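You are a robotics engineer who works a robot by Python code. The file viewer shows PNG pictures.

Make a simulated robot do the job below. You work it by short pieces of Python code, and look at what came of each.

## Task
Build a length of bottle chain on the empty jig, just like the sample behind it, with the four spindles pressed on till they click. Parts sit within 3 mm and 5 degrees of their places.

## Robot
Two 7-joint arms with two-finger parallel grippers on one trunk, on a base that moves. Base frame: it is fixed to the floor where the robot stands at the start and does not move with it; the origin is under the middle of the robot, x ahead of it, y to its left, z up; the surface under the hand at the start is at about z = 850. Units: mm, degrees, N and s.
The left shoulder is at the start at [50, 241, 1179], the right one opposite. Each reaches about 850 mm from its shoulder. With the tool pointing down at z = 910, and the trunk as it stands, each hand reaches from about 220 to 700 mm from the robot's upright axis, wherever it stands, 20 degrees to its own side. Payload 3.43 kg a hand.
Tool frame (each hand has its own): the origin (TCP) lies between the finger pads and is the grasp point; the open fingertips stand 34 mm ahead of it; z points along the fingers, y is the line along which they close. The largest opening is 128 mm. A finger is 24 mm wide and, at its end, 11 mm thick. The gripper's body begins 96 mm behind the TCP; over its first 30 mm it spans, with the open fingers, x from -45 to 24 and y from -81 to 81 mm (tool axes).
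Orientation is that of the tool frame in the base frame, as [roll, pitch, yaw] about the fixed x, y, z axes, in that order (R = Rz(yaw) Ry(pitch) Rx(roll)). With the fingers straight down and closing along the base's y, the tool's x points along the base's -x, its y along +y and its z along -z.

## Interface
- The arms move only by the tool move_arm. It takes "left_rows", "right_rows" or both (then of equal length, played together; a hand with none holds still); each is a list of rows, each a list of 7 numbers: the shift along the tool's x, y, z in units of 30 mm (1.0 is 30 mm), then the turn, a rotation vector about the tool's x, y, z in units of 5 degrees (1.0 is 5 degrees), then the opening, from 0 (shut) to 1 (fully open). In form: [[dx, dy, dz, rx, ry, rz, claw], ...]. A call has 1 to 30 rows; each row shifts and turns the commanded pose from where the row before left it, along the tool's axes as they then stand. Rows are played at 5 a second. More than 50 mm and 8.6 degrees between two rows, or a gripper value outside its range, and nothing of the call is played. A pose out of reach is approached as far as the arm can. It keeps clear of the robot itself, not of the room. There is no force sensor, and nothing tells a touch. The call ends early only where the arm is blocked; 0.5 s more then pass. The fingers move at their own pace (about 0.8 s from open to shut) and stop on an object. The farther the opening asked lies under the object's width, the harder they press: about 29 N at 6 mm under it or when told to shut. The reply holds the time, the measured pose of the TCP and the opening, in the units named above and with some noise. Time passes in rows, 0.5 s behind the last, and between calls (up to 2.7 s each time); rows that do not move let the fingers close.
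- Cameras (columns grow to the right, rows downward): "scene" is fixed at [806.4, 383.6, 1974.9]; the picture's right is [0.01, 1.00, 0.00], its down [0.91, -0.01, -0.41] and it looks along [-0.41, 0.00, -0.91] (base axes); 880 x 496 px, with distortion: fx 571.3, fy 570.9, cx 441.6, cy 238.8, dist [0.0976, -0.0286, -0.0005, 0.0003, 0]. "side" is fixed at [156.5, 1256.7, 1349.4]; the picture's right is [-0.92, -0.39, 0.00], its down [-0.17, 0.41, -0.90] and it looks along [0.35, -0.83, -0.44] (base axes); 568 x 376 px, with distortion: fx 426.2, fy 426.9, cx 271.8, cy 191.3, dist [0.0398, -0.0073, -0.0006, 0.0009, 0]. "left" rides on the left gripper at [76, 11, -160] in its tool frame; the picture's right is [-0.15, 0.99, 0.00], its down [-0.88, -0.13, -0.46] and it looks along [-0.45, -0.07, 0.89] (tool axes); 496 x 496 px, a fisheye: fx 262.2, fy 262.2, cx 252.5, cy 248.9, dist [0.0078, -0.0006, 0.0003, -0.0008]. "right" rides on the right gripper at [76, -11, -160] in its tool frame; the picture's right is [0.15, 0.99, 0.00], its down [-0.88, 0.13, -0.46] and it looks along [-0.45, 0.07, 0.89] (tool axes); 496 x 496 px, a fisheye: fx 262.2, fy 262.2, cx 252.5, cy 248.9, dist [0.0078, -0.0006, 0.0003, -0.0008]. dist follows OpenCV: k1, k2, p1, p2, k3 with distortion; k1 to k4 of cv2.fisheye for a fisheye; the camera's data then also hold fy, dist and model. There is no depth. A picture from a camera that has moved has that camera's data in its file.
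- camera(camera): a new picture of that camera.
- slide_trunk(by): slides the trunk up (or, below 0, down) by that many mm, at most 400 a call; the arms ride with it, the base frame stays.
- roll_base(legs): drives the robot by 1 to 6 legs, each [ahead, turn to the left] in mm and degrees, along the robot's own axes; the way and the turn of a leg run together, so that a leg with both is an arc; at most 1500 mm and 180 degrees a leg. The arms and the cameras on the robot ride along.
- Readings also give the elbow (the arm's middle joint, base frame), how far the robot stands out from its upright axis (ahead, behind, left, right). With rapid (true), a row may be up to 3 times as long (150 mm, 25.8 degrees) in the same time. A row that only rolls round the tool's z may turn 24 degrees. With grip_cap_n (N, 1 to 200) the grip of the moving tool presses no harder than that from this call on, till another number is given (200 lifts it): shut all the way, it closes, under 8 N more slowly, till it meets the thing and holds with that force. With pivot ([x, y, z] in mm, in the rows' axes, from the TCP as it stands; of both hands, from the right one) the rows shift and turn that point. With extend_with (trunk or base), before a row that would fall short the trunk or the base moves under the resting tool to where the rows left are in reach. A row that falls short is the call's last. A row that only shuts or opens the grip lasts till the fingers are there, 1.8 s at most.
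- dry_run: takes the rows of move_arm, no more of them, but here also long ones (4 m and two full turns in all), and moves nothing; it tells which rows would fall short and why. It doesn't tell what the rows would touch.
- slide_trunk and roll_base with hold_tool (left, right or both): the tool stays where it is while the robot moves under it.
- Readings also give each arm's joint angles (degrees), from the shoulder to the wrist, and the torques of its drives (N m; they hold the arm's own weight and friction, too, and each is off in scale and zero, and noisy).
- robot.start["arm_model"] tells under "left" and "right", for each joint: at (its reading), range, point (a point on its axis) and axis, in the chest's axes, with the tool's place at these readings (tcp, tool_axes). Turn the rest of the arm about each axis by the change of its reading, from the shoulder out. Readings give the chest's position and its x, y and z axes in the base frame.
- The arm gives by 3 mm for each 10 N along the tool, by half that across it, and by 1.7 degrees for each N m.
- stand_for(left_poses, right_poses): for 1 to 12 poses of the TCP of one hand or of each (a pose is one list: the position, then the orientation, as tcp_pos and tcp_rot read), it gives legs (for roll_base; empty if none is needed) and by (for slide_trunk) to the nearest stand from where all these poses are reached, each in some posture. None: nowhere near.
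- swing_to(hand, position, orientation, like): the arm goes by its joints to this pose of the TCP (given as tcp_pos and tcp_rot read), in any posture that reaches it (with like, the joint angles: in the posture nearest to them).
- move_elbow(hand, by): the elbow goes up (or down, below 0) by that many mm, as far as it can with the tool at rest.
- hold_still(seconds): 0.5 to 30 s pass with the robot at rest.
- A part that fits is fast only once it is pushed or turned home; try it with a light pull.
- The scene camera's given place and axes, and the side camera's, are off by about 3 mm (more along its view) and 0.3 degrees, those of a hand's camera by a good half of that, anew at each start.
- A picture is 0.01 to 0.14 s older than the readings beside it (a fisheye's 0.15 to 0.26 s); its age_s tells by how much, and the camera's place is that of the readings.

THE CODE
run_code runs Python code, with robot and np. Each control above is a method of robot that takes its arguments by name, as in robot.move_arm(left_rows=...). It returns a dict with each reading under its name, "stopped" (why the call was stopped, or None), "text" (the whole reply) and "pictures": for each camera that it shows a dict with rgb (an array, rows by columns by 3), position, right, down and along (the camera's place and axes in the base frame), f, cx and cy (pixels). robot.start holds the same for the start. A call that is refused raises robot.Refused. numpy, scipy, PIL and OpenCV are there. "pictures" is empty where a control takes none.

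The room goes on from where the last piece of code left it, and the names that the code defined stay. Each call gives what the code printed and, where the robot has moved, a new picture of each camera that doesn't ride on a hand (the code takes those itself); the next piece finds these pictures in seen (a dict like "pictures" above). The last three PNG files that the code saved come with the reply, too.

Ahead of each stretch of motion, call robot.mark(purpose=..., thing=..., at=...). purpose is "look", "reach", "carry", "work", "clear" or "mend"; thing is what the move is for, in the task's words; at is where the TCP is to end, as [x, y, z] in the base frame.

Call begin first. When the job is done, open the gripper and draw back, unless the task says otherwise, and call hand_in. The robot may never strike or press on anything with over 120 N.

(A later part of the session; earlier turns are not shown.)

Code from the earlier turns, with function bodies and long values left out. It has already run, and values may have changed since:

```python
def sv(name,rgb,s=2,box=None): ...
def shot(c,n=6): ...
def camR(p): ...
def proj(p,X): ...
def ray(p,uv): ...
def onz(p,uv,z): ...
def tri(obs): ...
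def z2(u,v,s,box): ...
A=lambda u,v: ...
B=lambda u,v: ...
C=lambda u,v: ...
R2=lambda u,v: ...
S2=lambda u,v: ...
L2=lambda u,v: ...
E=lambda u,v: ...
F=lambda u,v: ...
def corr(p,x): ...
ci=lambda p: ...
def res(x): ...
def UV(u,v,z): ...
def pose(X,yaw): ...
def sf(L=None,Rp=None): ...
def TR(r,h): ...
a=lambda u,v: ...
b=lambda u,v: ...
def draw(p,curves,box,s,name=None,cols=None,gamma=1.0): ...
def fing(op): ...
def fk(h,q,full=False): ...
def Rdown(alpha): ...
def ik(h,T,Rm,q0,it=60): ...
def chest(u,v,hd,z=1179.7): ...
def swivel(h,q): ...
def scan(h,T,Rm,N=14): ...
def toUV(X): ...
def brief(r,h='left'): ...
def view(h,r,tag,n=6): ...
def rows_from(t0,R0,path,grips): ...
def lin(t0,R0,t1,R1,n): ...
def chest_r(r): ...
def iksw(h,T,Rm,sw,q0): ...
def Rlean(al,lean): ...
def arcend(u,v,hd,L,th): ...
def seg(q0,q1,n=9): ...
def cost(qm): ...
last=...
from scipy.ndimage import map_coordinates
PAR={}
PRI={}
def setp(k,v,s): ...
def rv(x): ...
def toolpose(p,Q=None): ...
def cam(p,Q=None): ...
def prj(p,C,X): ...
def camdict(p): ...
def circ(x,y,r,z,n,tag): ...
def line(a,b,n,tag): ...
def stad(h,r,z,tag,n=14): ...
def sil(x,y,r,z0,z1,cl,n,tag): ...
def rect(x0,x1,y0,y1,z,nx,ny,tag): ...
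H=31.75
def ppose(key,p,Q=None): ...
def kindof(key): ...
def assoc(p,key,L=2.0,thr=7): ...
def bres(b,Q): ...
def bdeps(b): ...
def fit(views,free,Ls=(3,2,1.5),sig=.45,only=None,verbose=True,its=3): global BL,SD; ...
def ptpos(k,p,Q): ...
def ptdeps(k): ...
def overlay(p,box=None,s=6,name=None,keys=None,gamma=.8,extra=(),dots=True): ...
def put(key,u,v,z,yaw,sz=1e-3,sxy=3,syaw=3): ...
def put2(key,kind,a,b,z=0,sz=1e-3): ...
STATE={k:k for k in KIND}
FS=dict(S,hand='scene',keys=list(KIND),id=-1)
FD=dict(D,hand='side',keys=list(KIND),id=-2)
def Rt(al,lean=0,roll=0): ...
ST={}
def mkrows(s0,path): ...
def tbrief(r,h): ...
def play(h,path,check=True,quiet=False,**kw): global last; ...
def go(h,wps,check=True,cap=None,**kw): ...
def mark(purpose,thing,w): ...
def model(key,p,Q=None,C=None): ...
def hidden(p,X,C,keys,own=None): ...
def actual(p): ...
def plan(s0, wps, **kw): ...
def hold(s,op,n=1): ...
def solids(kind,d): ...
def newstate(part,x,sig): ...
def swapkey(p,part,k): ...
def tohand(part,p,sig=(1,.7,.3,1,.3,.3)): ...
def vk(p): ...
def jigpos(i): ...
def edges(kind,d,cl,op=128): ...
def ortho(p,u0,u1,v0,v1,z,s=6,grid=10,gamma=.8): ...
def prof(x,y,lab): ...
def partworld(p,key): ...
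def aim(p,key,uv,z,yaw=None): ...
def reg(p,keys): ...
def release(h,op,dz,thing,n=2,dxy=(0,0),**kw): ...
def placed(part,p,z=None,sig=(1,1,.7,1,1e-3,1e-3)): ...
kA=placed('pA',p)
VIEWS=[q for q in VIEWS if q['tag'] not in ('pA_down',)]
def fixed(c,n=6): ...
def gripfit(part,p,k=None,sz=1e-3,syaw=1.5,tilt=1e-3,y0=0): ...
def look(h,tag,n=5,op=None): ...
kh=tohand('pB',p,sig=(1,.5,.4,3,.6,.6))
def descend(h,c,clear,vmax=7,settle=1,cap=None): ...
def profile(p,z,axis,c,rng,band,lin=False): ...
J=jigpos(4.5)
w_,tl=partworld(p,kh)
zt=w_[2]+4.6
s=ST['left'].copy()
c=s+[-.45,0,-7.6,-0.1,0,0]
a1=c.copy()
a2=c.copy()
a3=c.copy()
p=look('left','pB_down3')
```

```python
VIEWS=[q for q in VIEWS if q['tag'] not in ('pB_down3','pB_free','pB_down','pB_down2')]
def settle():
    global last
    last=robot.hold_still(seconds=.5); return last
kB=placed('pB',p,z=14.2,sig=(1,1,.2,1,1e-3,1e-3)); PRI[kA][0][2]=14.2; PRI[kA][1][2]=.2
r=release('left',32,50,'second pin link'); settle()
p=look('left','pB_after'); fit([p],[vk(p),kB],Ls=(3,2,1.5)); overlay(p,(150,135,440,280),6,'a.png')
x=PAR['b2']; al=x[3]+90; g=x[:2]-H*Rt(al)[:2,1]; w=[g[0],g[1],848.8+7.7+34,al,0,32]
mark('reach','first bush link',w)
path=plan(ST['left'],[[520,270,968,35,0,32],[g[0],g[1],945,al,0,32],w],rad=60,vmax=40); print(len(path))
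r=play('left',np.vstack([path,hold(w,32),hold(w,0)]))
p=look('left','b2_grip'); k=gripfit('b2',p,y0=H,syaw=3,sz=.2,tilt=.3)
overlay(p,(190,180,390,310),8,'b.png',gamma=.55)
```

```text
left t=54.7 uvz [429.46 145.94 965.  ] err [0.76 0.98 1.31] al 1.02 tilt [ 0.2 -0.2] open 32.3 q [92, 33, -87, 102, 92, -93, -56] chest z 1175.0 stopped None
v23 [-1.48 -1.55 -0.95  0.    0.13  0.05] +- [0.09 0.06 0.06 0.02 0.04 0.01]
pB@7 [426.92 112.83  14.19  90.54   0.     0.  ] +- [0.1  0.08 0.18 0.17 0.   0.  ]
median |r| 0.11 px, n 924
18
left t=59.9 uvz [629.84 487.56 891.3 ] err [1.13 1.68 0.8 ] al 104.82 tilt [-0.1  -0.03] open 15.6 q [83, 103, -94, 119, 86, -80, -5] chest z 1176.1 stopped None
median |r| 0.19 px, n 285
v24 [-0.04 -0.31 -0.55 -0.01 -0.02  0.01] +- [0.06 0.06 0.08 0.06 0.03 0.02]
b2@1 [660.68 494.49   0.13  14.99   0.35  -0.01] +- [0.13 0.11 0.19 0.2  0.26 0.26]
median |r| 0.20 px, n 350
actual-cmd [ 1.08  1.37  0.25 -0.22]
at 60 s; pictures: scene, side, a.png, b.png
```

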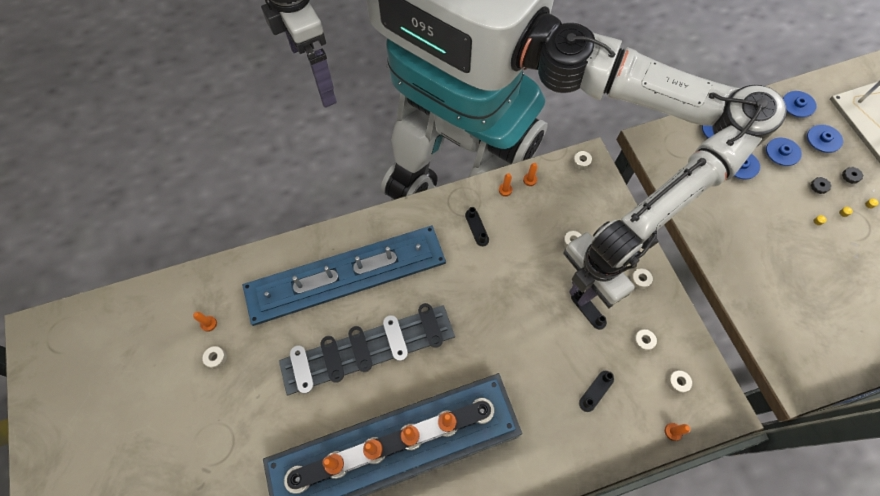

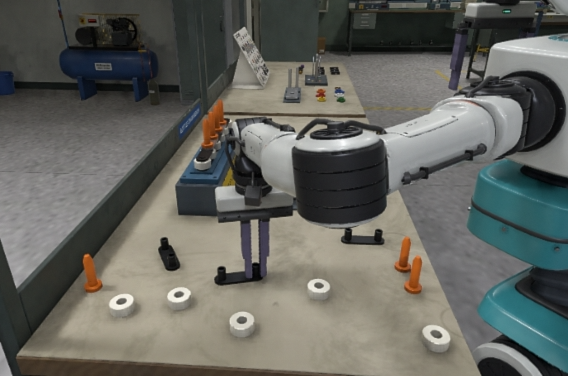

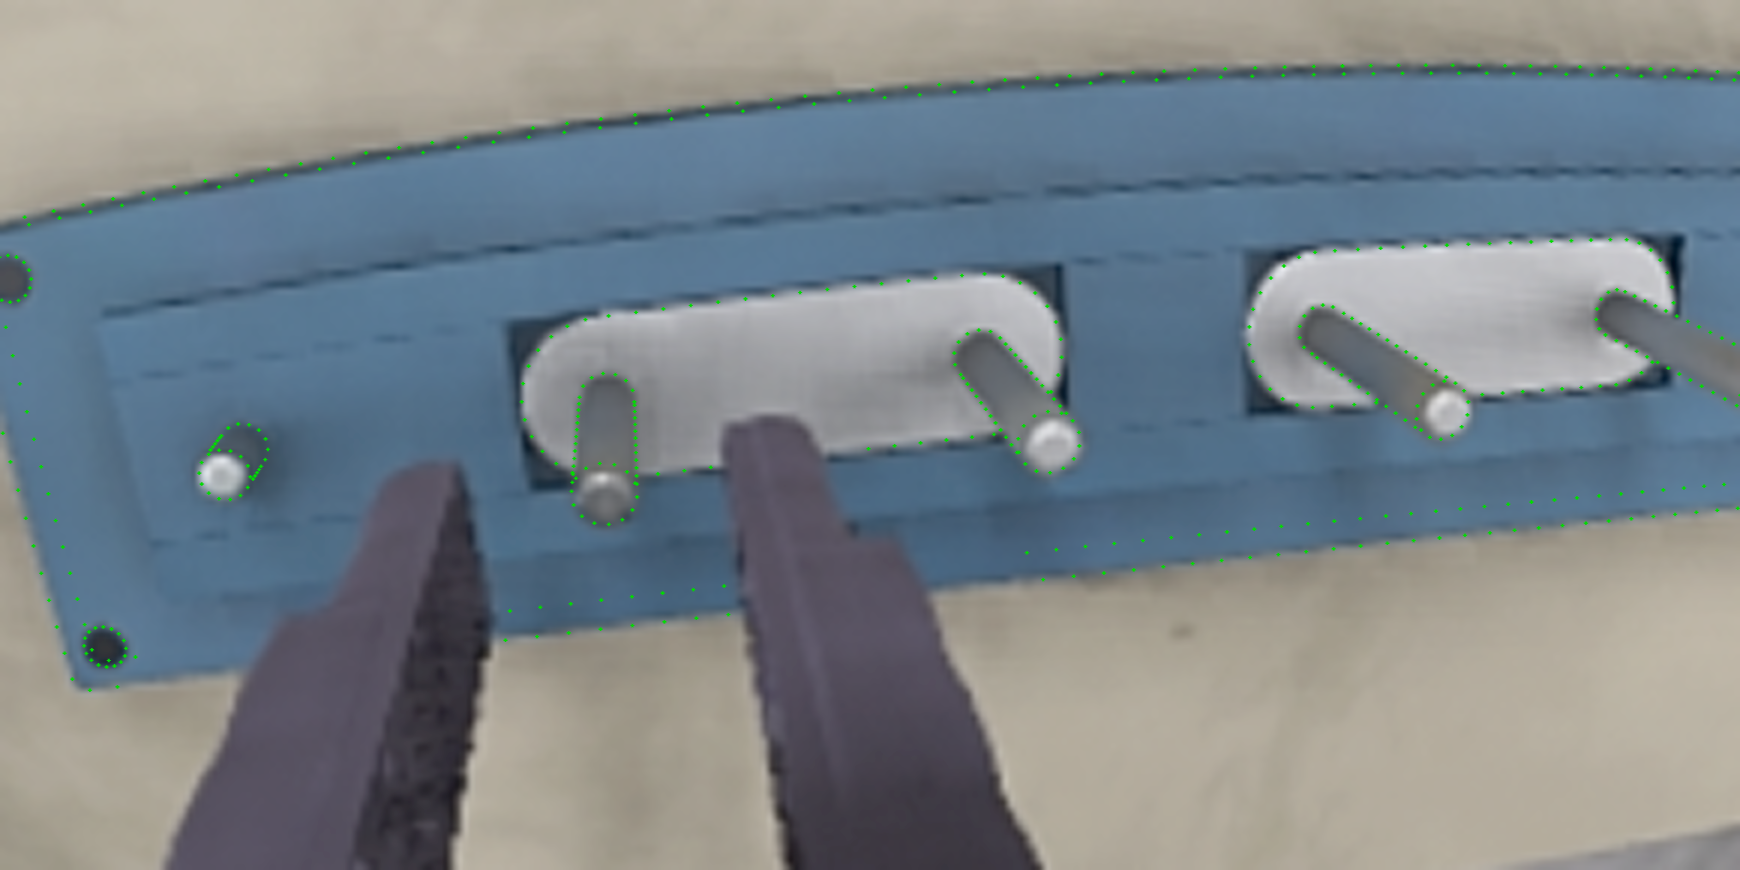

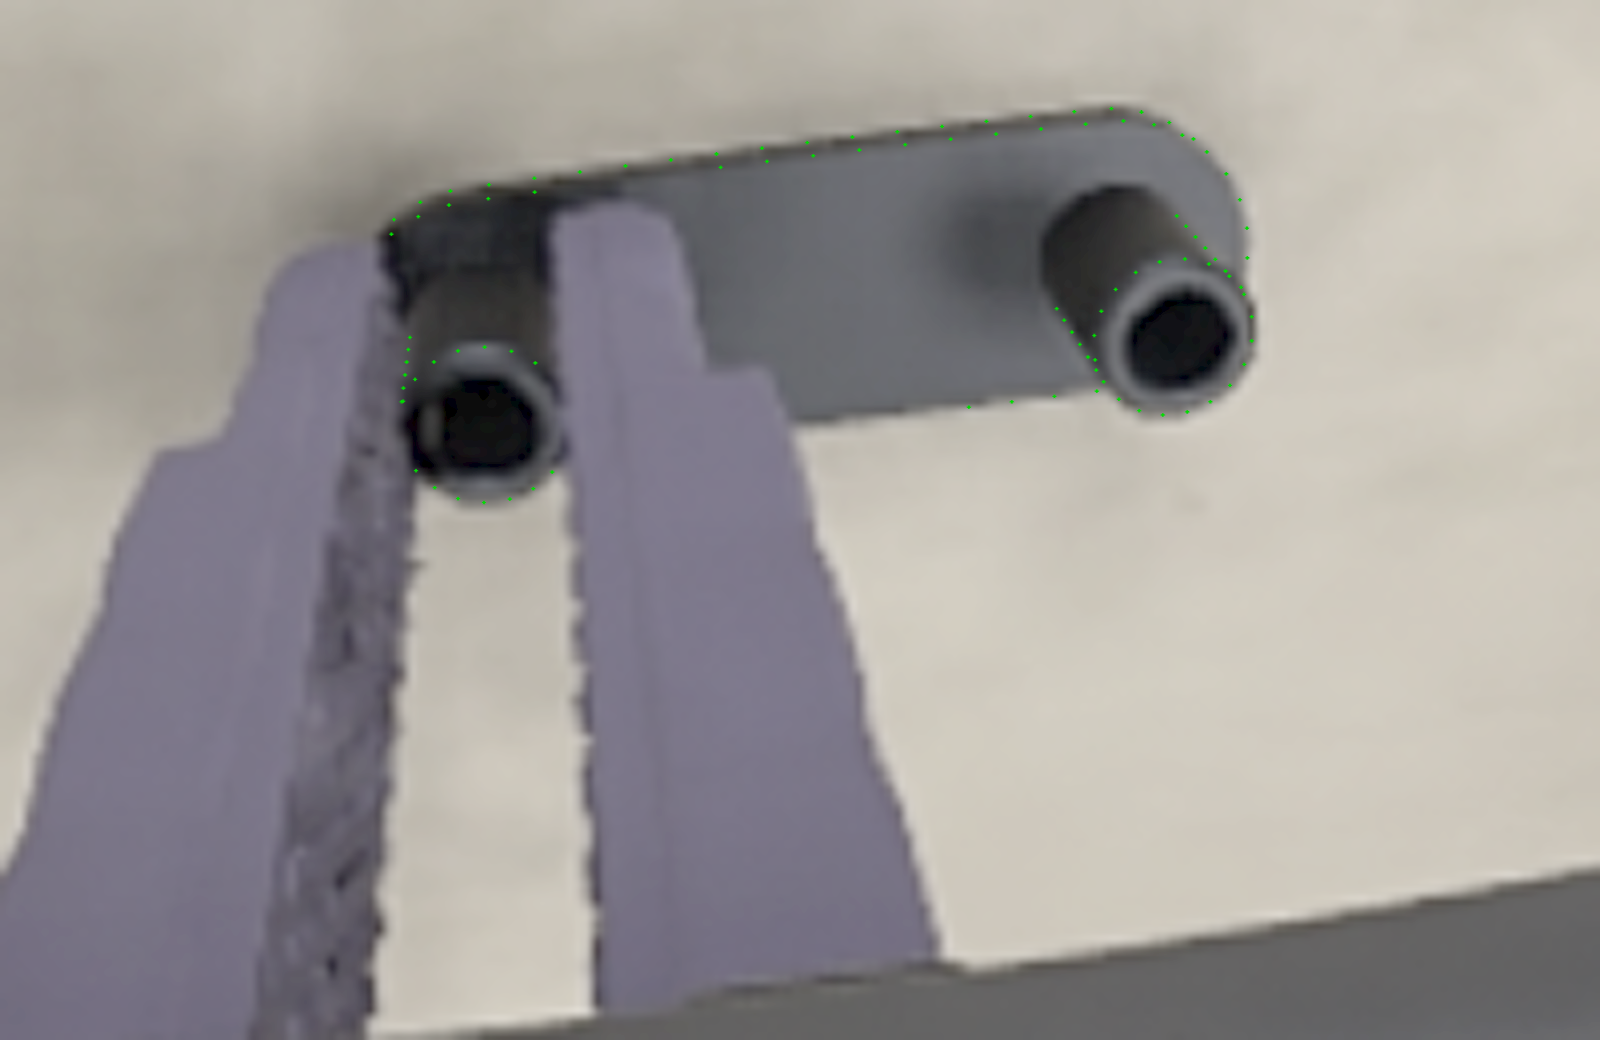

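```python
_edges2=edges
def edges(kind,d,cl,op=128):
    if kind=='bush':
        w,t,r,h,ri=d; return [stad(H,w,t,'far',18),stad(H,w,0,'near',18)]+[sil(s*H,0,r,t+1,h-2,cl,6,'any') for s in (1,-1)]+[circ(s*H,0,r,h-.5,24,'far') for s in (1,-1)]+[circ(s*H,0,ri,h,24,'any') for s in (1,-1)]+[circ(s*H,0,r,t,20,'near') for s in (1,-1)]
    return _edges2(kind,d,cl,op)
PAR['d_bush'][4]=5.4; PRI['d_bush'][0][4]=5.4
def refit(n=None,keys=None):
    V=VIEWS+[FS,FD]; fit(V,list(PAR),Ls=(1.5,),its=3,verbose=False)
    for kk in keys or []: print(kk,PAR[kk],SD[kk])
refit(keys=['m_left','tz','d_bush','d_pin','d_jig',kA,kB,'jig',k])
kh=tohand('b2',p,sig=(1,.5,.3,3,.6,.6))
def pinpos(i):
    x=PAR[STATE['pA' if i<4 else 'pB']]; a=np.radians(x[3]); d=np.array([np.cos(a),np.sin(a)]); d*=np.sign(d[1])
    return x[:2]+(H if i in(3,5) else -H)*d if 1<i<6 else jigpos(i)
print([pinpos(i)-jigpos(i) for i in range(2,6)])
def cmdfor(key,uv,z,yaw,al0,lean=0):
    x=PAR[key]; Rl=np.diag([1.,-1,-1])@rv([x[4],x[5],0])@rv([0,0,x[3]]); Rw=Rt(al0,lean)@Rl
    al=al0 if yaw is None else al0+(yaw-np.degrees(np.arctan2(Rw[1,0],Rw[0,0]))+90)%180-90
    t=np.r_[uv,z+PAR['tz'][0]]-Rt(al,lean)@x[:3]; return np.r_[t,al,lean,0]
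def linktarget(i,j,f=None):
    f=f or pinpos; a,b=f(i),f(j); d=b-a; return (a+b)/2,np.degrees(np.arctan2(d[1],d[0]))
m,yw=linktarget(3,4); w=cmdfor(kh,m,73.5,yw,0); print(w)
s=ST['left']; mark('carry','first bush link',w)
path=plan(s,[[s[0],s[1],950,s[3],0,0],[520,240,982,30,0,0],w+[0,0,16,0,0,0],w],rad=40,vmax=34,wmax=6.5,acc=12); print(len(path))
r=play('left',path); settle()
p=look('left','b2_hover'); fit([p],[vk(p),kh],Ls=(3,2,1.5,1.5)); print(actual(p)); overlay(p,(150,135,440,290),6,'c.png',gamma=.65)
c=aim(p,kh,m,19,yw)
```

```text
median |r| 0.13 px, n 18207
m_left [-1.14  1.38  2.7   0.22 -0.03 -0.12] [0.14 0.11 0.23 0.03 0.03 0.03]
tz [848.85] [0.27]
d_bush [14.37  4.6   7.56 27.68  5.13] [0.03 0.09 0.03 0.07 0.03]
d_pin [14.32  4.63  4.6  54.07] [0.02 0.1  0.02 0.16]
d_jig [204.72  44.77  13.17 196.08  36.05   4.27  18.36   4.44  32.4 ] [0.09 0.03 0.1  0.09 0.05 0.03 0.2  0.07 0.21]
pA@3 [427.27 -13.33  14.21  90.37   0.     0.  ] [0.2  0.18 0.15 0.08 0.   0.  ]
pB@7 [427.02 112.99  14.18  90.52   0.     0.  ] [0.19 0.18 0.18 0.17 0.   0.  ]
jig [426.96  49.35   0.    90.07   0.     0.  ] [0.18 0.16 0.   0.03 0.   0.  ]
b2@1 [660.8  494.79   0.06  14.95  -0.01   0.03] [0.21 0.2  0.18 0.14 0.21 0.22]
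in hand b2@2@h [ -0.82  31.79  41.91 -89.86  -0.05  -0.01]
[array([0.4 , 0.83]), array([0.07, 0.83]), array([0.39, 0.14]), array([-0.11,  0.14])]
[428.21  81.62 964.26  -0.37   0.     0.  ]
22
left t=64.8 uvz [427.74  82.13 963.9 ] err [-0.48  0.51 -0.36] al -0.28 tilt [0. 0.] open 15.6 q [91, 22, -86, 85, 90, -94, -63] chest z 1176.3 stopped None
v25 [ 0.29 -0.53  0.01 -0.06 -0.    0.03] +- [0.08 0.05 0.06 0.02 0.04 0.01]
b2@2@h [ -0.8   31.65  41.76 -89.78  -0.16   0.1 ] +- [0.12 0.12 0.25 0.17 0.33 0.29]
median |r| 0.10 px, n 1143
[-0.37 -0.27 -0.65  0.11]
part [426.86  49.68  73.02 -90.03] tilt [0.16 0.19] target [427.19  49.83] 89.77548513743193 shift [  0.44   0.14 -54.02  -0.19]
at 65 s; pictures: scene, side, c.png
```

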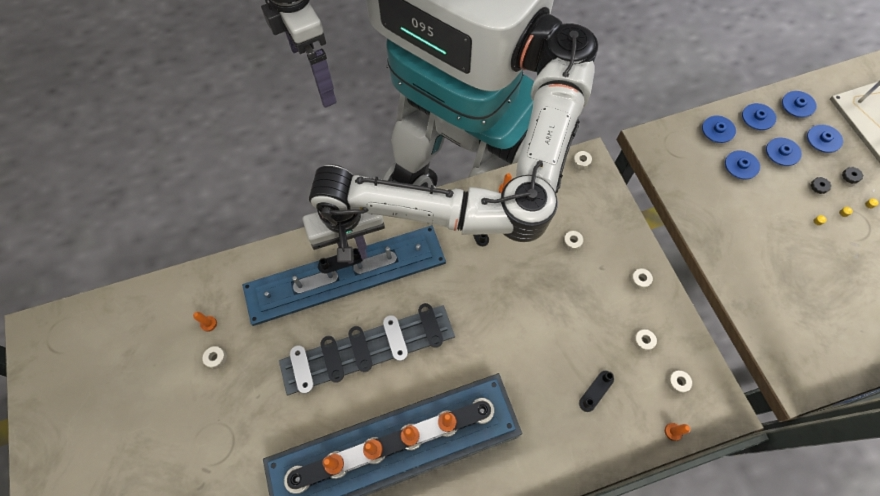

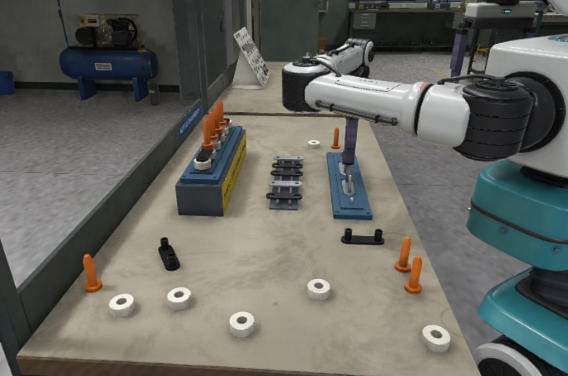

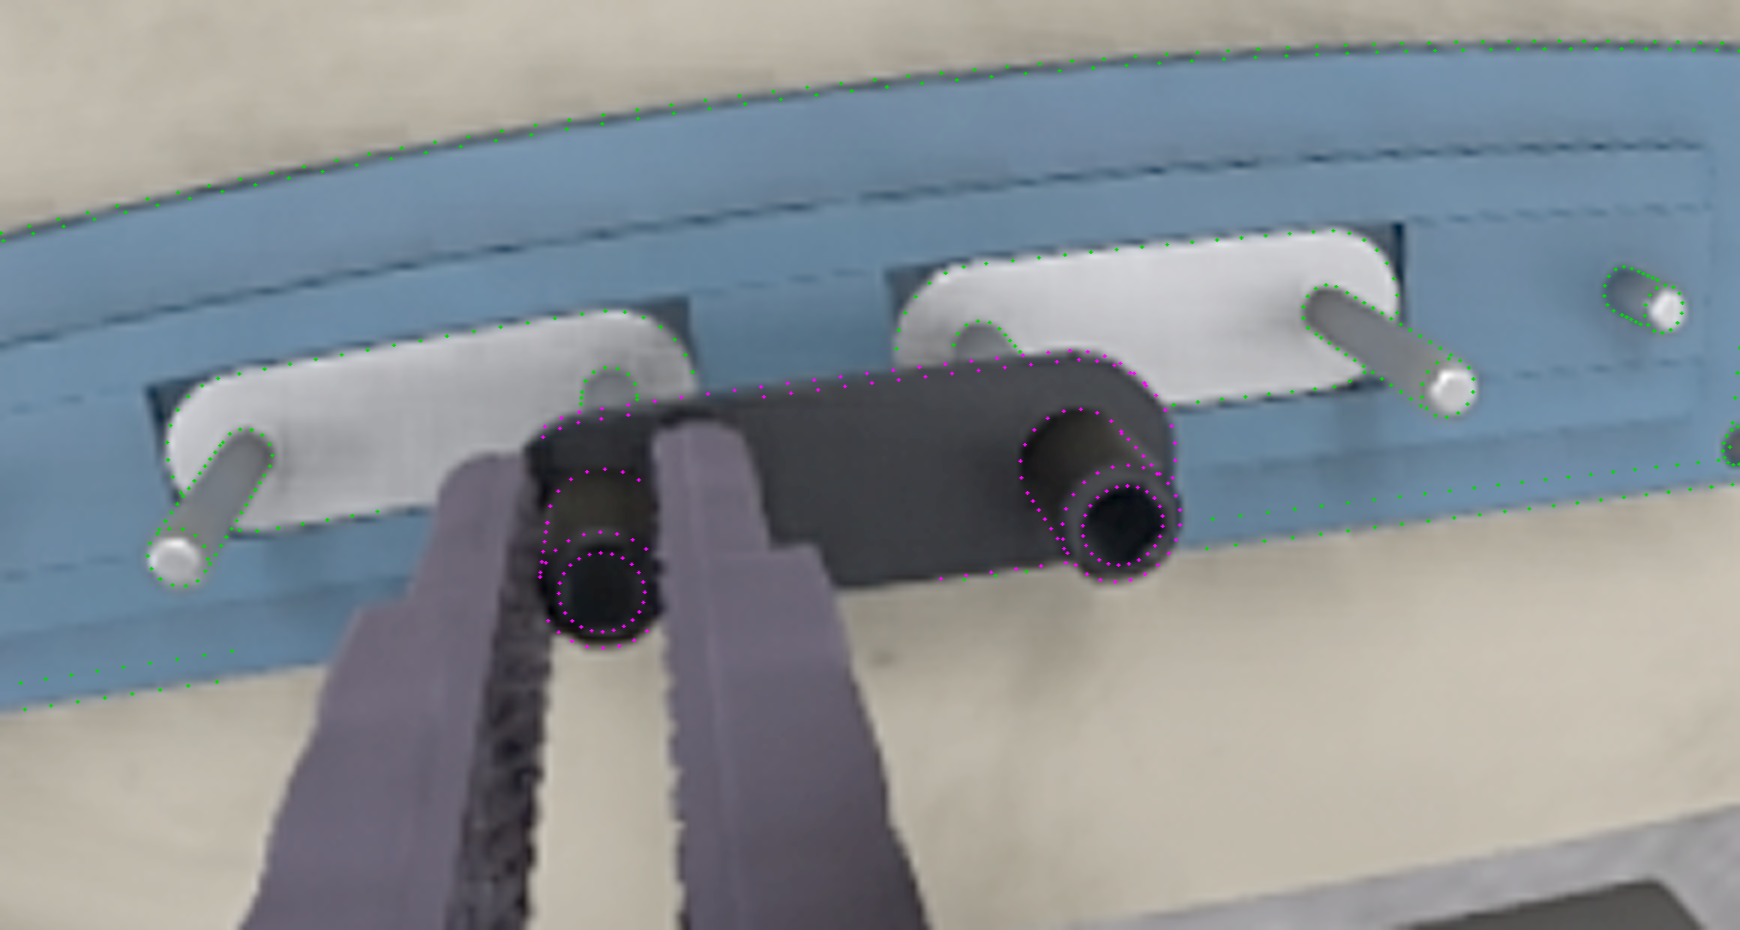

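```python
def zerr(h): return last[h+'_tcp_pos'][2]-ST[h][2]
mark('carry','first bush link',c)
c1=c.copy(); c1[2]=ST['left'][2]-12
r=descend('left',c1,10,vmax=5,settle=0)
if zerr('left')<2.2:
    c2=c.copy(); c2[2]-=.6
    r=go('left',[c2],vmax=12,acc=5)
settle()
p=look('left','b2_down'); fit([p],[vk(p),kh],Ls=(3,2,1.5,1.5)); print(partworld(p,kh),actual(p)); overlay(p,(150,135,440,290),6,'c.png',gamma=.65,dots=False)
```

```text
left t=66.6 uvz [427.64  82.48 951.5 ] err [-1.01  0.72 -0.76] al -0.68 tilt [-0.1  0.1] open 15.6 q [89, 22, -87, 85, 89, -93, -64] chest z 1176.3 stopped None
left t=68.3 uvz [427.83  82.41 910.5 ] err [-0.82  0.65  0.86] al -0.68 tilt [-0.1  0.1] open 15.6 q [86, 22, -90, 85, 86, -88, -64] chest z 1178.7 stopped None
v26 [ 0.4  -0.42 -0.95  0.02 -0.05 -0.03] +- [0.05 0.04 0.05 0.02 0.04 0.01]
b2@2@h [ -0.77  31.78  41.89 -90.07   0.06   0.01] +- [0.12 0.13 0.27 0.23 0.35 0.38]
median |r| 0.11 px, n 867
(array([426.99,  50.27,  18.78, -90.83]), array([ 0.08, -0.11])) [-0.41  0.23 -0.09 -0.2 ]
at 69 s; pictures: scene, side, c.png
```

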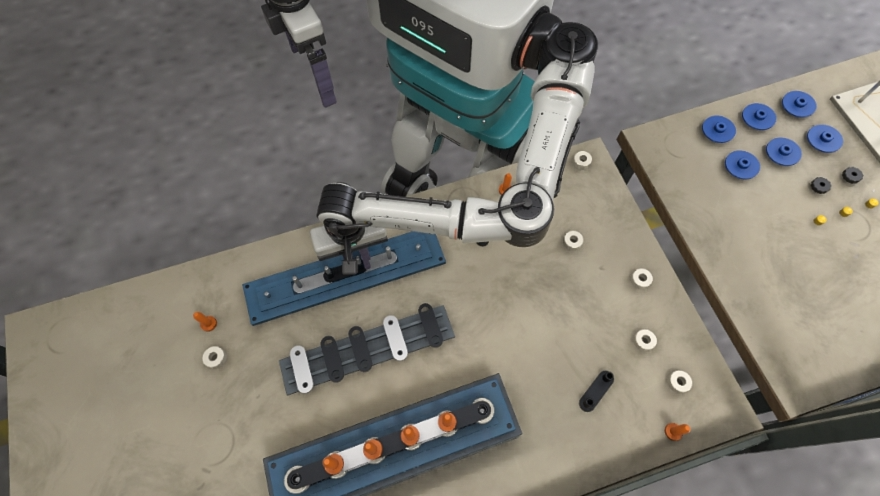

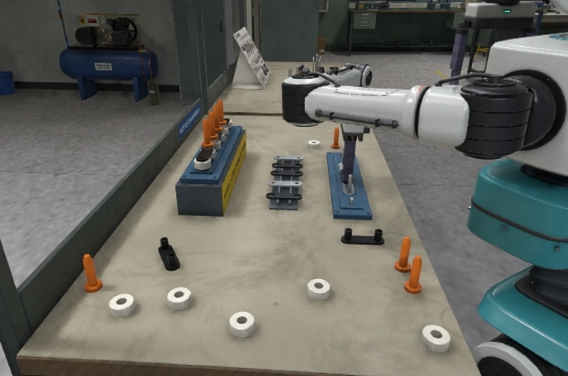

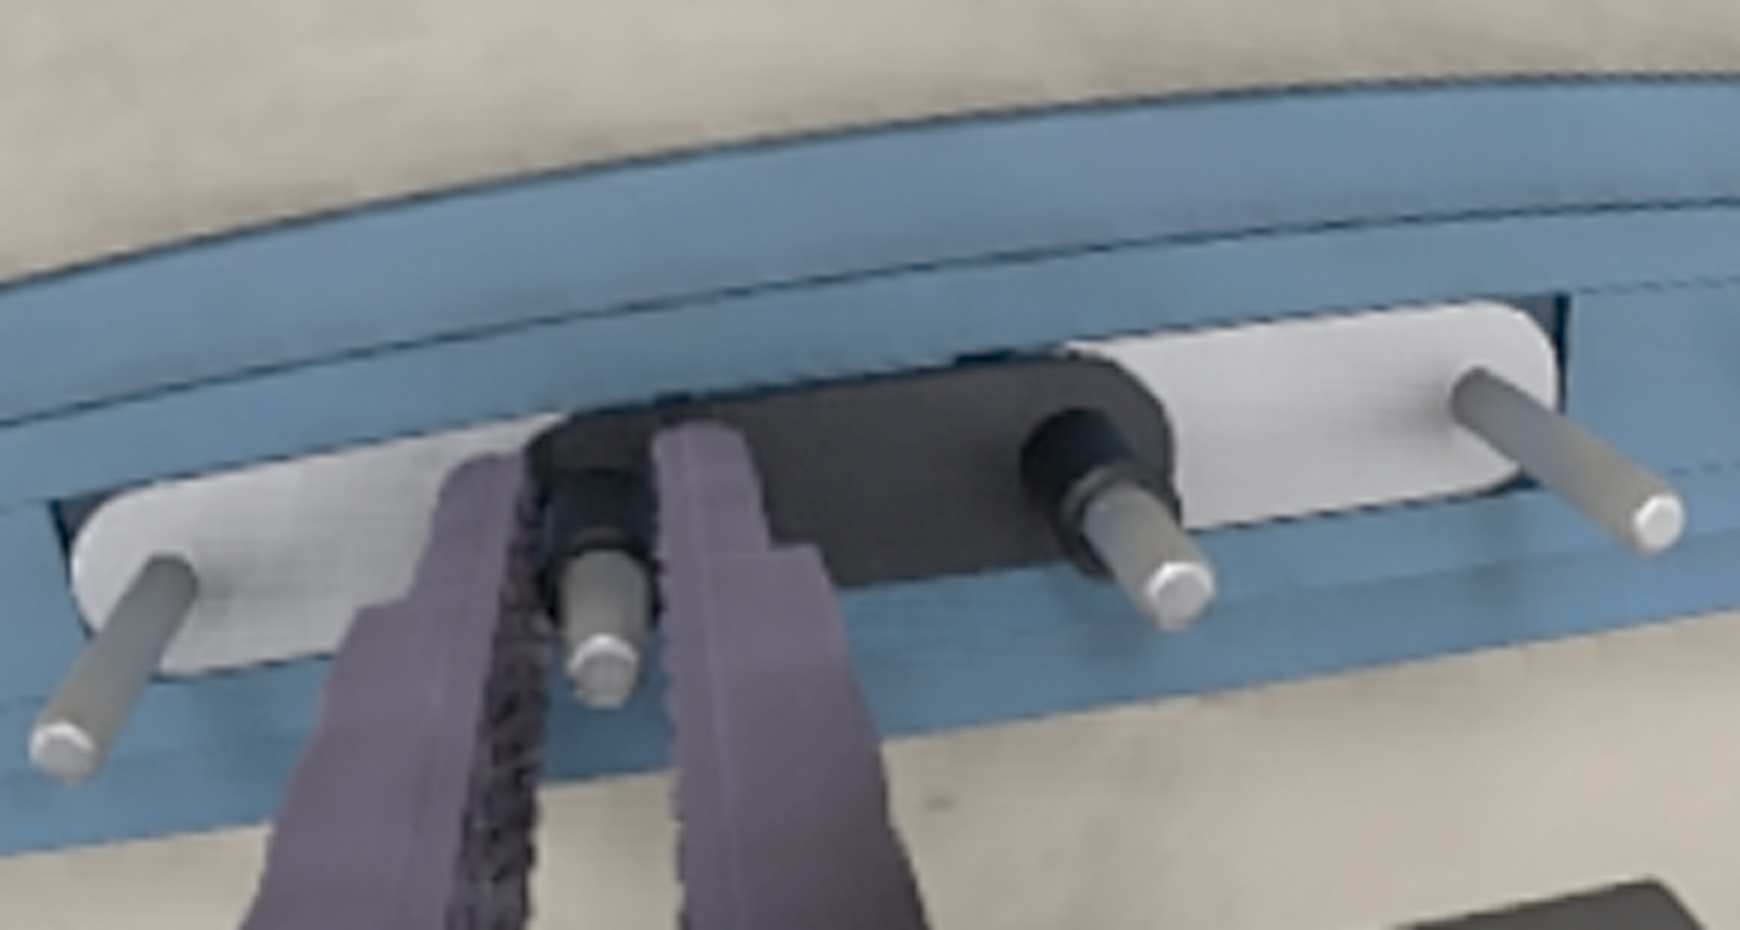

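```python
def renew(part,sig=(.6,.6,.15,.6,1e-3,1e-3)): return newstate(part,PAR[STATE[part]],sig)
kb2=placed('b2',p,z=18.9,sig=(1,1,.2,1,1e-3,1e-3)); kA=renew('pA'); kB=renew('pB')
r=release('left',32,56,'first bush link')
p=look('left','b2_after'); fit([p],[vk(p),kb2,kA,kB],Ls=(3,2,1.5)); overlay(p,(150,135,440,280),6,'a.png',gamma=.65)
x=PAR['b3']; al=x[3]-90; g=x[:2]-H*Rt(al)[:2,1]; w=[g[0],g[1],848.8+7.7+34,al,0,32]
mark('reach','second bush link',w)
path=plan(ST['left'],[[600,320,965,15,0,32],[g[0],g[1],945,al,0,32],w],rad=60,vmax=40); print(len(path))
r=play('left',np.vstack([path,hold(w,32),hold(w,0)]))
p=look('left','b3_grip'); k=gripfit('b3',p,y0=H,syaw=3,sz=.2,tilt=.3)
overlay(p,(190,180,390,310),6,'b.png',gamma=.55)
```

```text
left t=71.0 uvz [427.98  80.67 966.  ] err [-0.67 -1.09  0.36] al -0.68 tilt [0. 0.] open 32.5 q [90, 22, -86, 85, 90, -94, -64] chest z 1178.7 stopped None
v27 [ 0.42  1.22 -1.86 -0.01 -0.06 -0.02] +- [0.09 0.06 0.06 0.02 0.04 0.01]
b2@3 [427.88  50.02  18.9  -90.56   0.     0.  ] +- [0.1  0.12 0.19 0.2  0.   0.  ]
pA@4 [427.36 -13.4   14.2   90.13   0.     0.  ] +- [0.11 0.13 0.15 0.17 0.   0.  ]
pB@8 [427.35 113.15  14.17  90.94   0.     0.  ] +- [0.12 0.11 0.15 0.22 0.   0.  ]
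median |r| 0.11 px, n 1145
18
left t=75.7 uvz [795.87 467.52 889.7 ] err [ 0.18  0.39 -0.8 ] al 29.42 tilt [-0.22 -0.01] open 15.6 q [75, 82, -83, 75, 90, -82, -104] chest z 1180.8 stopped None
median |r| 0.20 px, n 229
v28 [ 0.31 -0.43 -0.21  0.05 -0.04  0.11] +- [0.11 0.07 0.18 0.07 0.06 0.04]
b3@1 [811.67 439.68   0.19 119.96   0.    -0.09] +- [0.13 0.14 0.18 0.15 0.23 0.21]
median |r| 0.20 px, n 362
actual-cmd [ 0.49 -0.04 -1.01 -0.23]
at 76 s; pictures: scene, side, a.png, b.png
```

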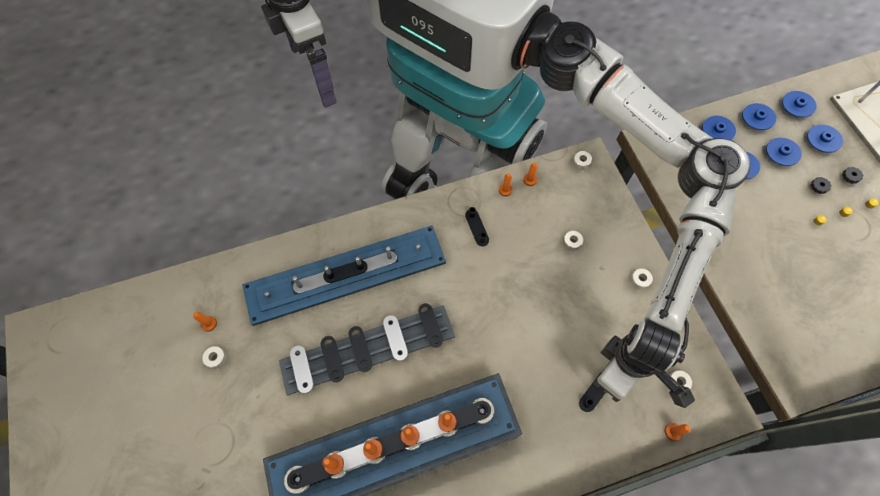

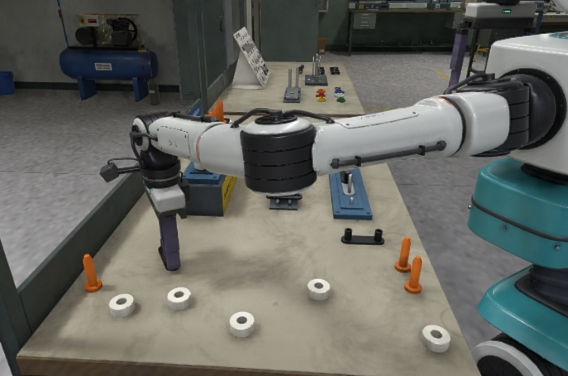

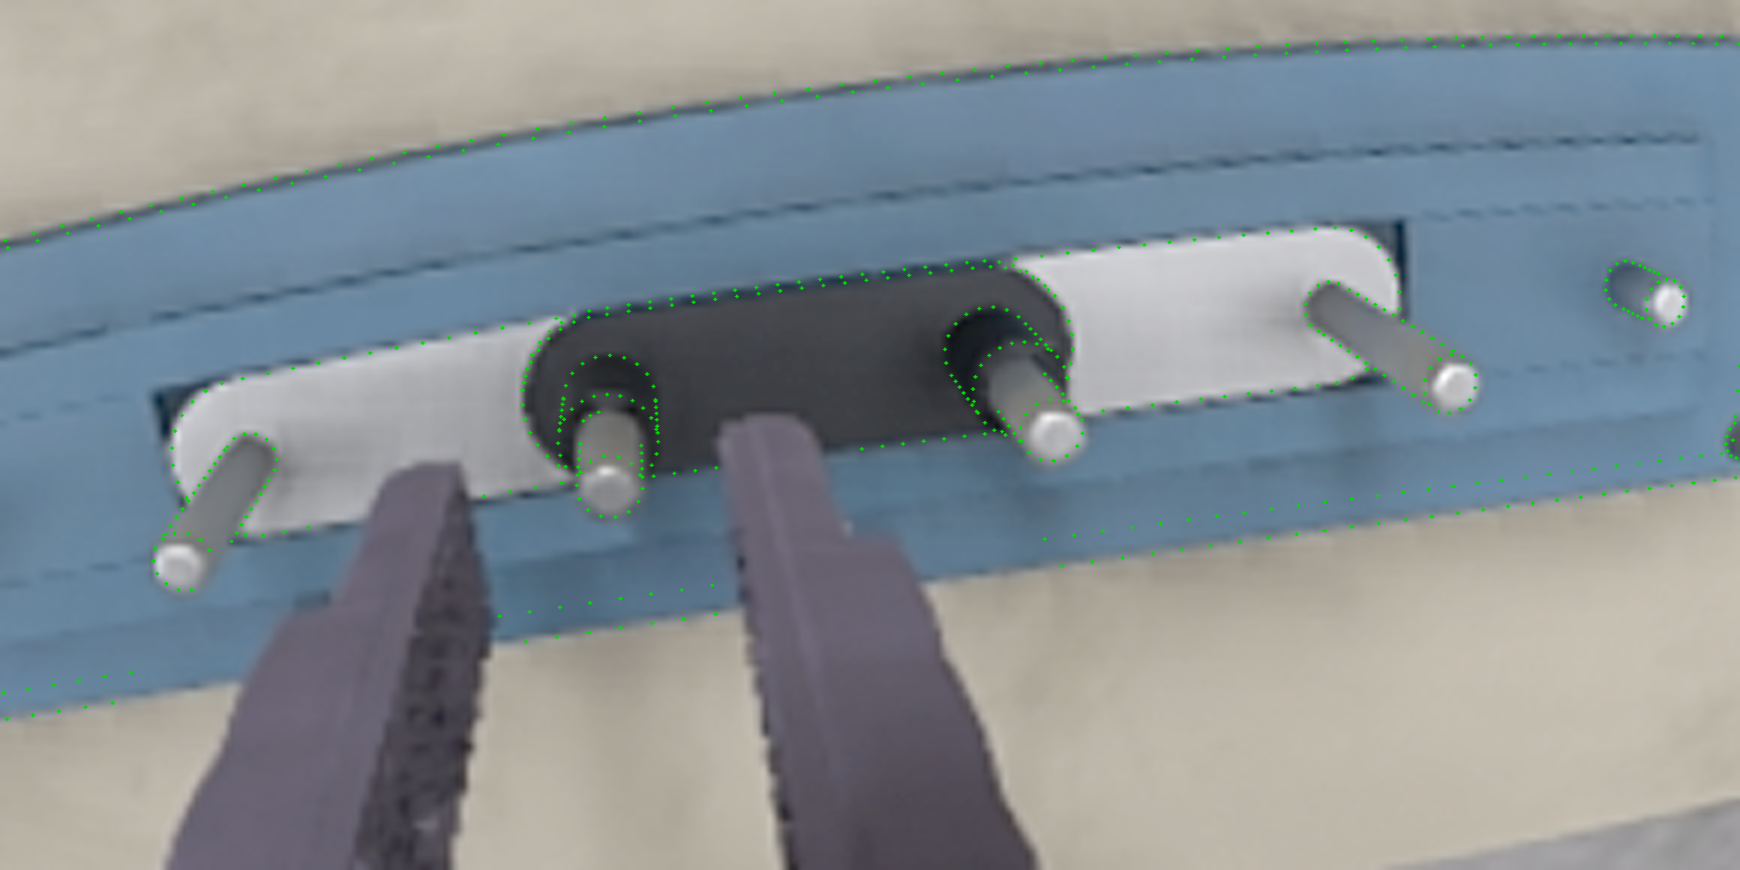

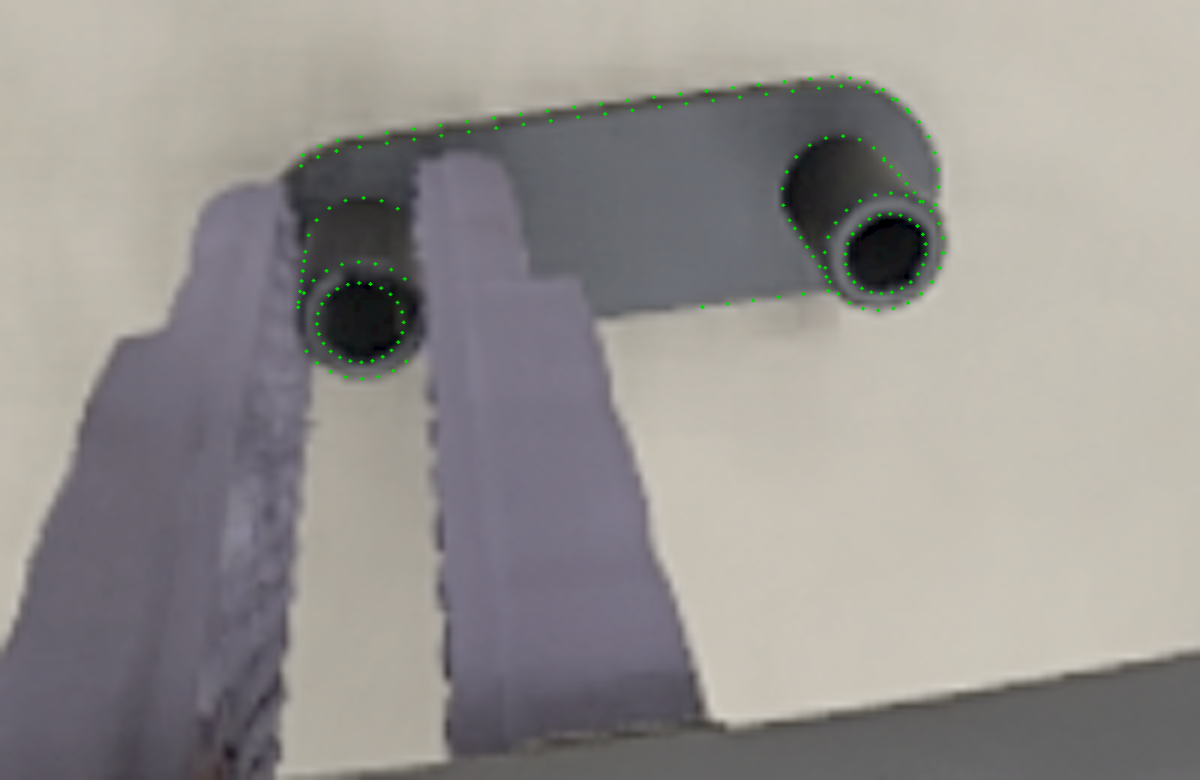

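```python
kh=tohand('b3',p,sig=(1,.5,.3,3,.6,.6))
m,yw=linktarget(5,6); w=cmdfor(kh,m+[.3,0],73.5,yw,0); print(w)
s=ST['left']; mark('carry','second bush link',w)
path=plan(s,[[s[0],s[1],945,s[3],0,0],[560,310,980,10,0,0],w+[0,0,16,0,0,0],w],rad=40,vmax=34,wmax=6.5,acc=12); print(len(path))
r=play('left',path); settle()
p=look('left','b3_hover'); fit([p],[vk(p),kh],Ls=(3,2,1.5,1.5)); print(actual(p))
refit(keys=['m_left','tz','d_bush','d_pin','d_jig',kA,kB,kb2,'jig',kh])
overlay(p,(150,135,440,290),6,'c.png',gamma=.65)
m,yw=linktarget(5,6); print(pinpos(5),pinpos(6)); c=aim(p,kh,m,19,yw)
```

```text
in hand b3@2@h [ 0.01 31.62 40.35 90.43 -0.23 -0.14]
[427.29 208.11 962.7   -0.37   0.     0.  ]
19
left t=79.9 uvz [427.33 208.31 962.9 ] err [0.04 0.19 0.2 ] al -0.38 tilt [0.2 0.1] open 15.6 q [86, 42, -81, 116, 90, -98, -52] chest z 1177.0 stopped None
v29 [-0.46 -0.37 -0.25  0.02  0.05  0.03] +- [0.08 0.06 0.07 0.02 0.04 0.01]
b3@2@h [ 0.   31.67 40.15 90.55 -0.31  0.43] +- [0.12 0.12 0.25 0.18 0.33 0.3 ]
median |r| 0.11 px, n 1030
[-0.3  -0.11  0.05  0.03]
median |r| 0.12 px, n 22750
m_left [-1.17  1.38  2.74  0.22 -0.02 -0.12] [0.13 0.1  0.19 0.02 0.03 0.03]
tz [848.87] [0.23]
d_bush [14.39  4.65  7.6  27.9   5.24] [0.03 0.07 0.02 0.06 0.02]
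d_pin [14.34  4.63  4.59 54.2 ] [0.02 0.09 0.02 0.13]
d_jig [204.75  44.79  13.2  196.17  36.07   4.35  18.56   4.5   32.51] [0.08 0.03 0.09 0.08 0.04 0.03 0.17 0.05 0.17]
pA@4 [427.18 -13.46  14.22  90.26   0.     0.  ] [0.18 0.18 0.14 0.13 0.   0.  ]
pB@8 [427.17 113.27  14.11  90.88   0.     0.  ] [0.15 0.15 0.13 0.15 0.   0.  ]
b2@3 [427.73  50.02  18.91 -90.59   0.     0.  ] [0.16 0.16 0.17 0.12 0.   0.  ]
jig [426.86  49.32   0.    90.06   0.     0.  ] [0.15 0.14 0.   0.02 0.   0.  ]
b3@2@h [-0.02 31.65 40.25 90.53 -0.3   0.57] [0.13 0.13 0.26 0.18 0.32 0.29]
[426.69 145.02] [426.68 208.07]
part [426.81 176.46  73.76  90.18] tilt [0.42 0.22] target [426.68 176.55] 90.00294630643387 shift [ -0.02   0.09 -54.76  -0.18]
at 80 s; pictures: scene, side, c.png
```

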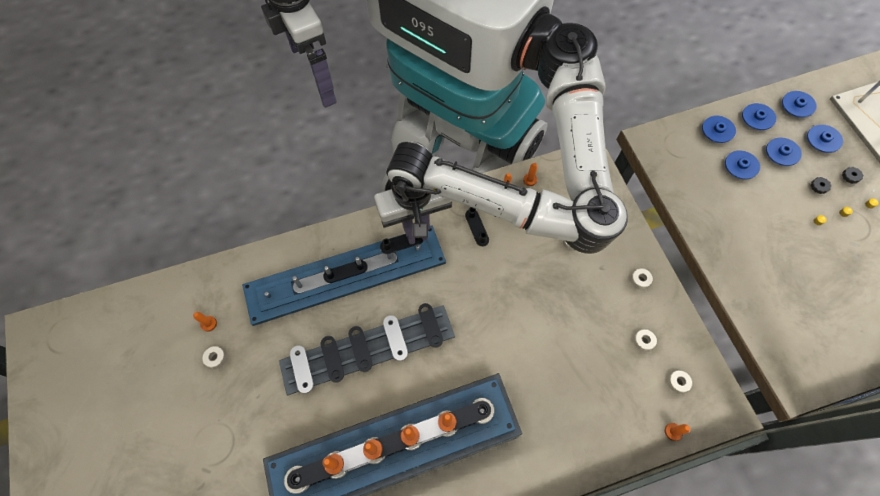

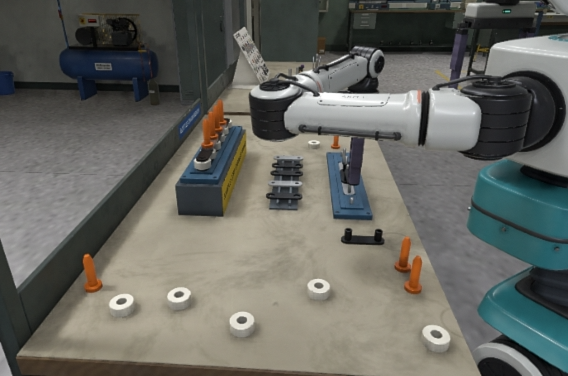

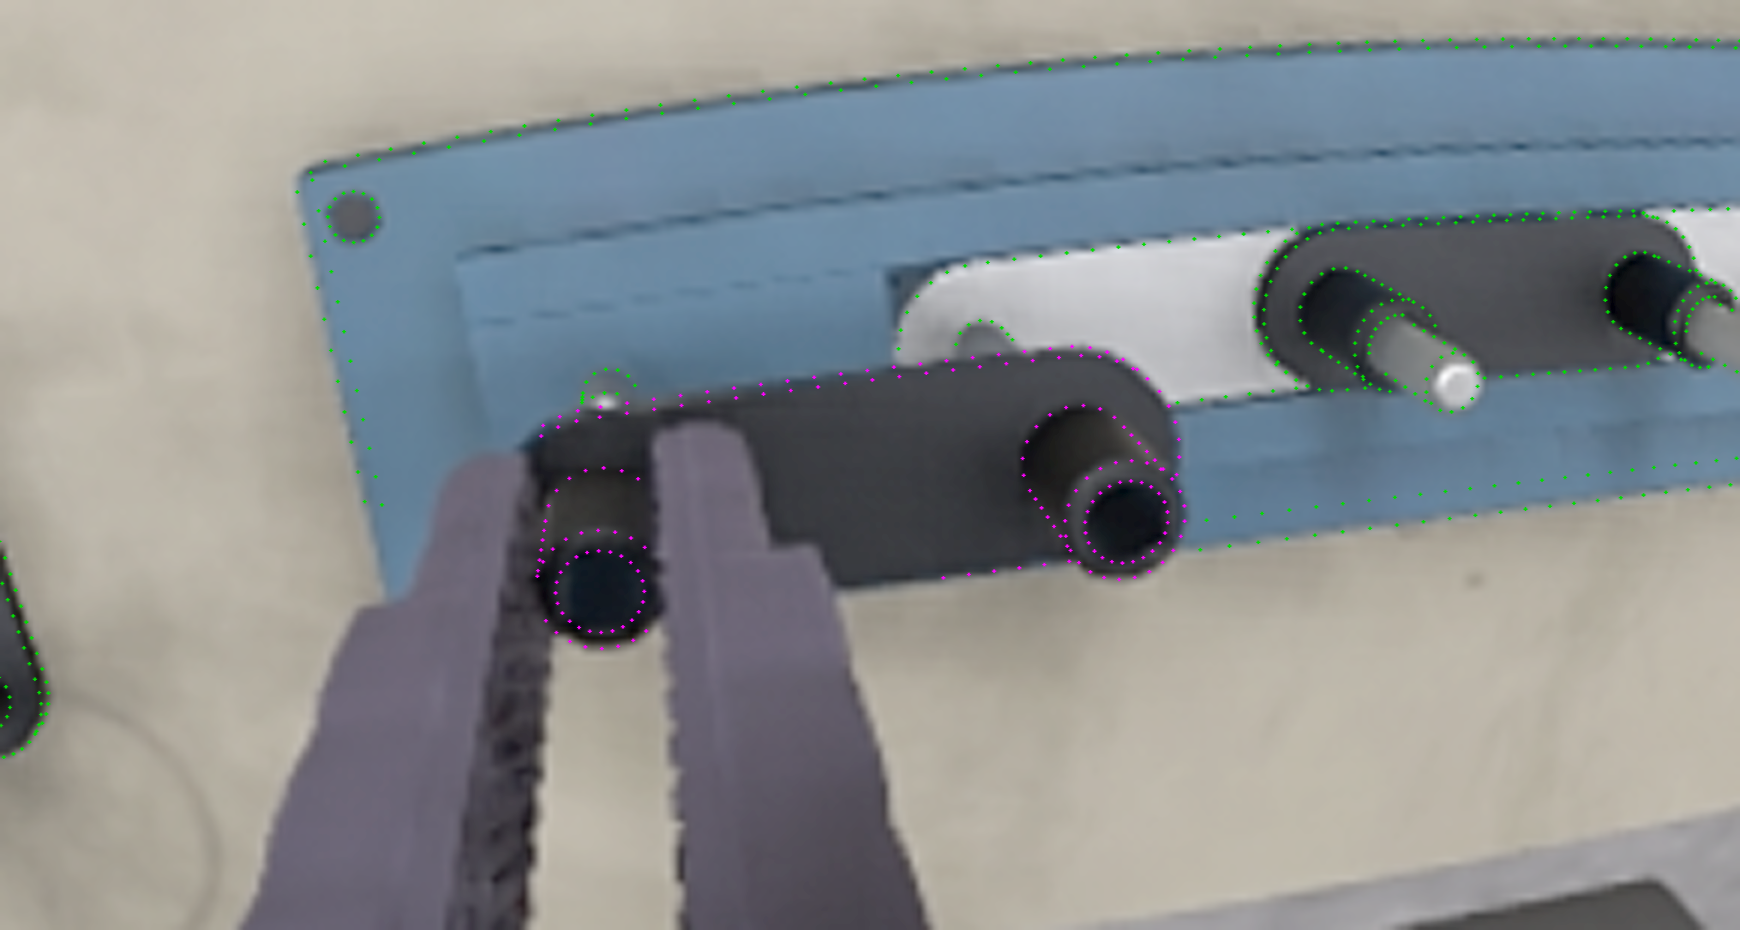

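```python
c[0]+=.2
mark('carry','second bush link',c)
c1=c.copy(); c1[2]=ST['left'][2]-12
r=descend('left',c1,10,vmax=5,settle=0)
if zerr('left')<2.0:
    c2=c.copy(); c2[2]-=.6
    r=go('left',[c2],vmax=8,acc=4)
settle()
p=look('left','b3_down'); fit([p],[vk(p),kh],Ls=(3,2,1.5,1.5)); print(partworld(p,kh),actual(p)); overlay(p,(150,135,440,290),6,'c.png',gamma=.65,dots=False)
```

```text
left t=81.7 uvz [426.35 209.8  950.9 ] err [-1.11  1.59  0.2 ] al -0.38 tilt [0.2 0.1] open 15.6 q [84, 42, -81, 116, 88, -96, -52] chest z 1177.0 stopped None
left t=83.6 uvz [426.82 208.37 908.3 ] err [-0.65  0.17  0.96] al -0.38 tilt [0.2 0.1] open 15.6 q [80, 43, -84, 116, 83, -92, -53] chest z 1177.1 stopped None
v30 [ 0.49 -0.34  0.14 -0.09  0.02  0.03] +- [0.05 0.05 0.06 0.03 0.05 0.01]
b3@2@h [ 0.22 31.57 40.29 90.17 -0.16  0.02] +- [0.11 0.11 0.25 0.18 0.33 0.31]
median |r| 0.12 px, n 718
(array([427.4 , 176.38,  19.26,  89.85]), array([-0.09,  0.14])) [-0.19 -0.27  1.09  0.23]
at 84 s; pictures: scene, side, c.png
```

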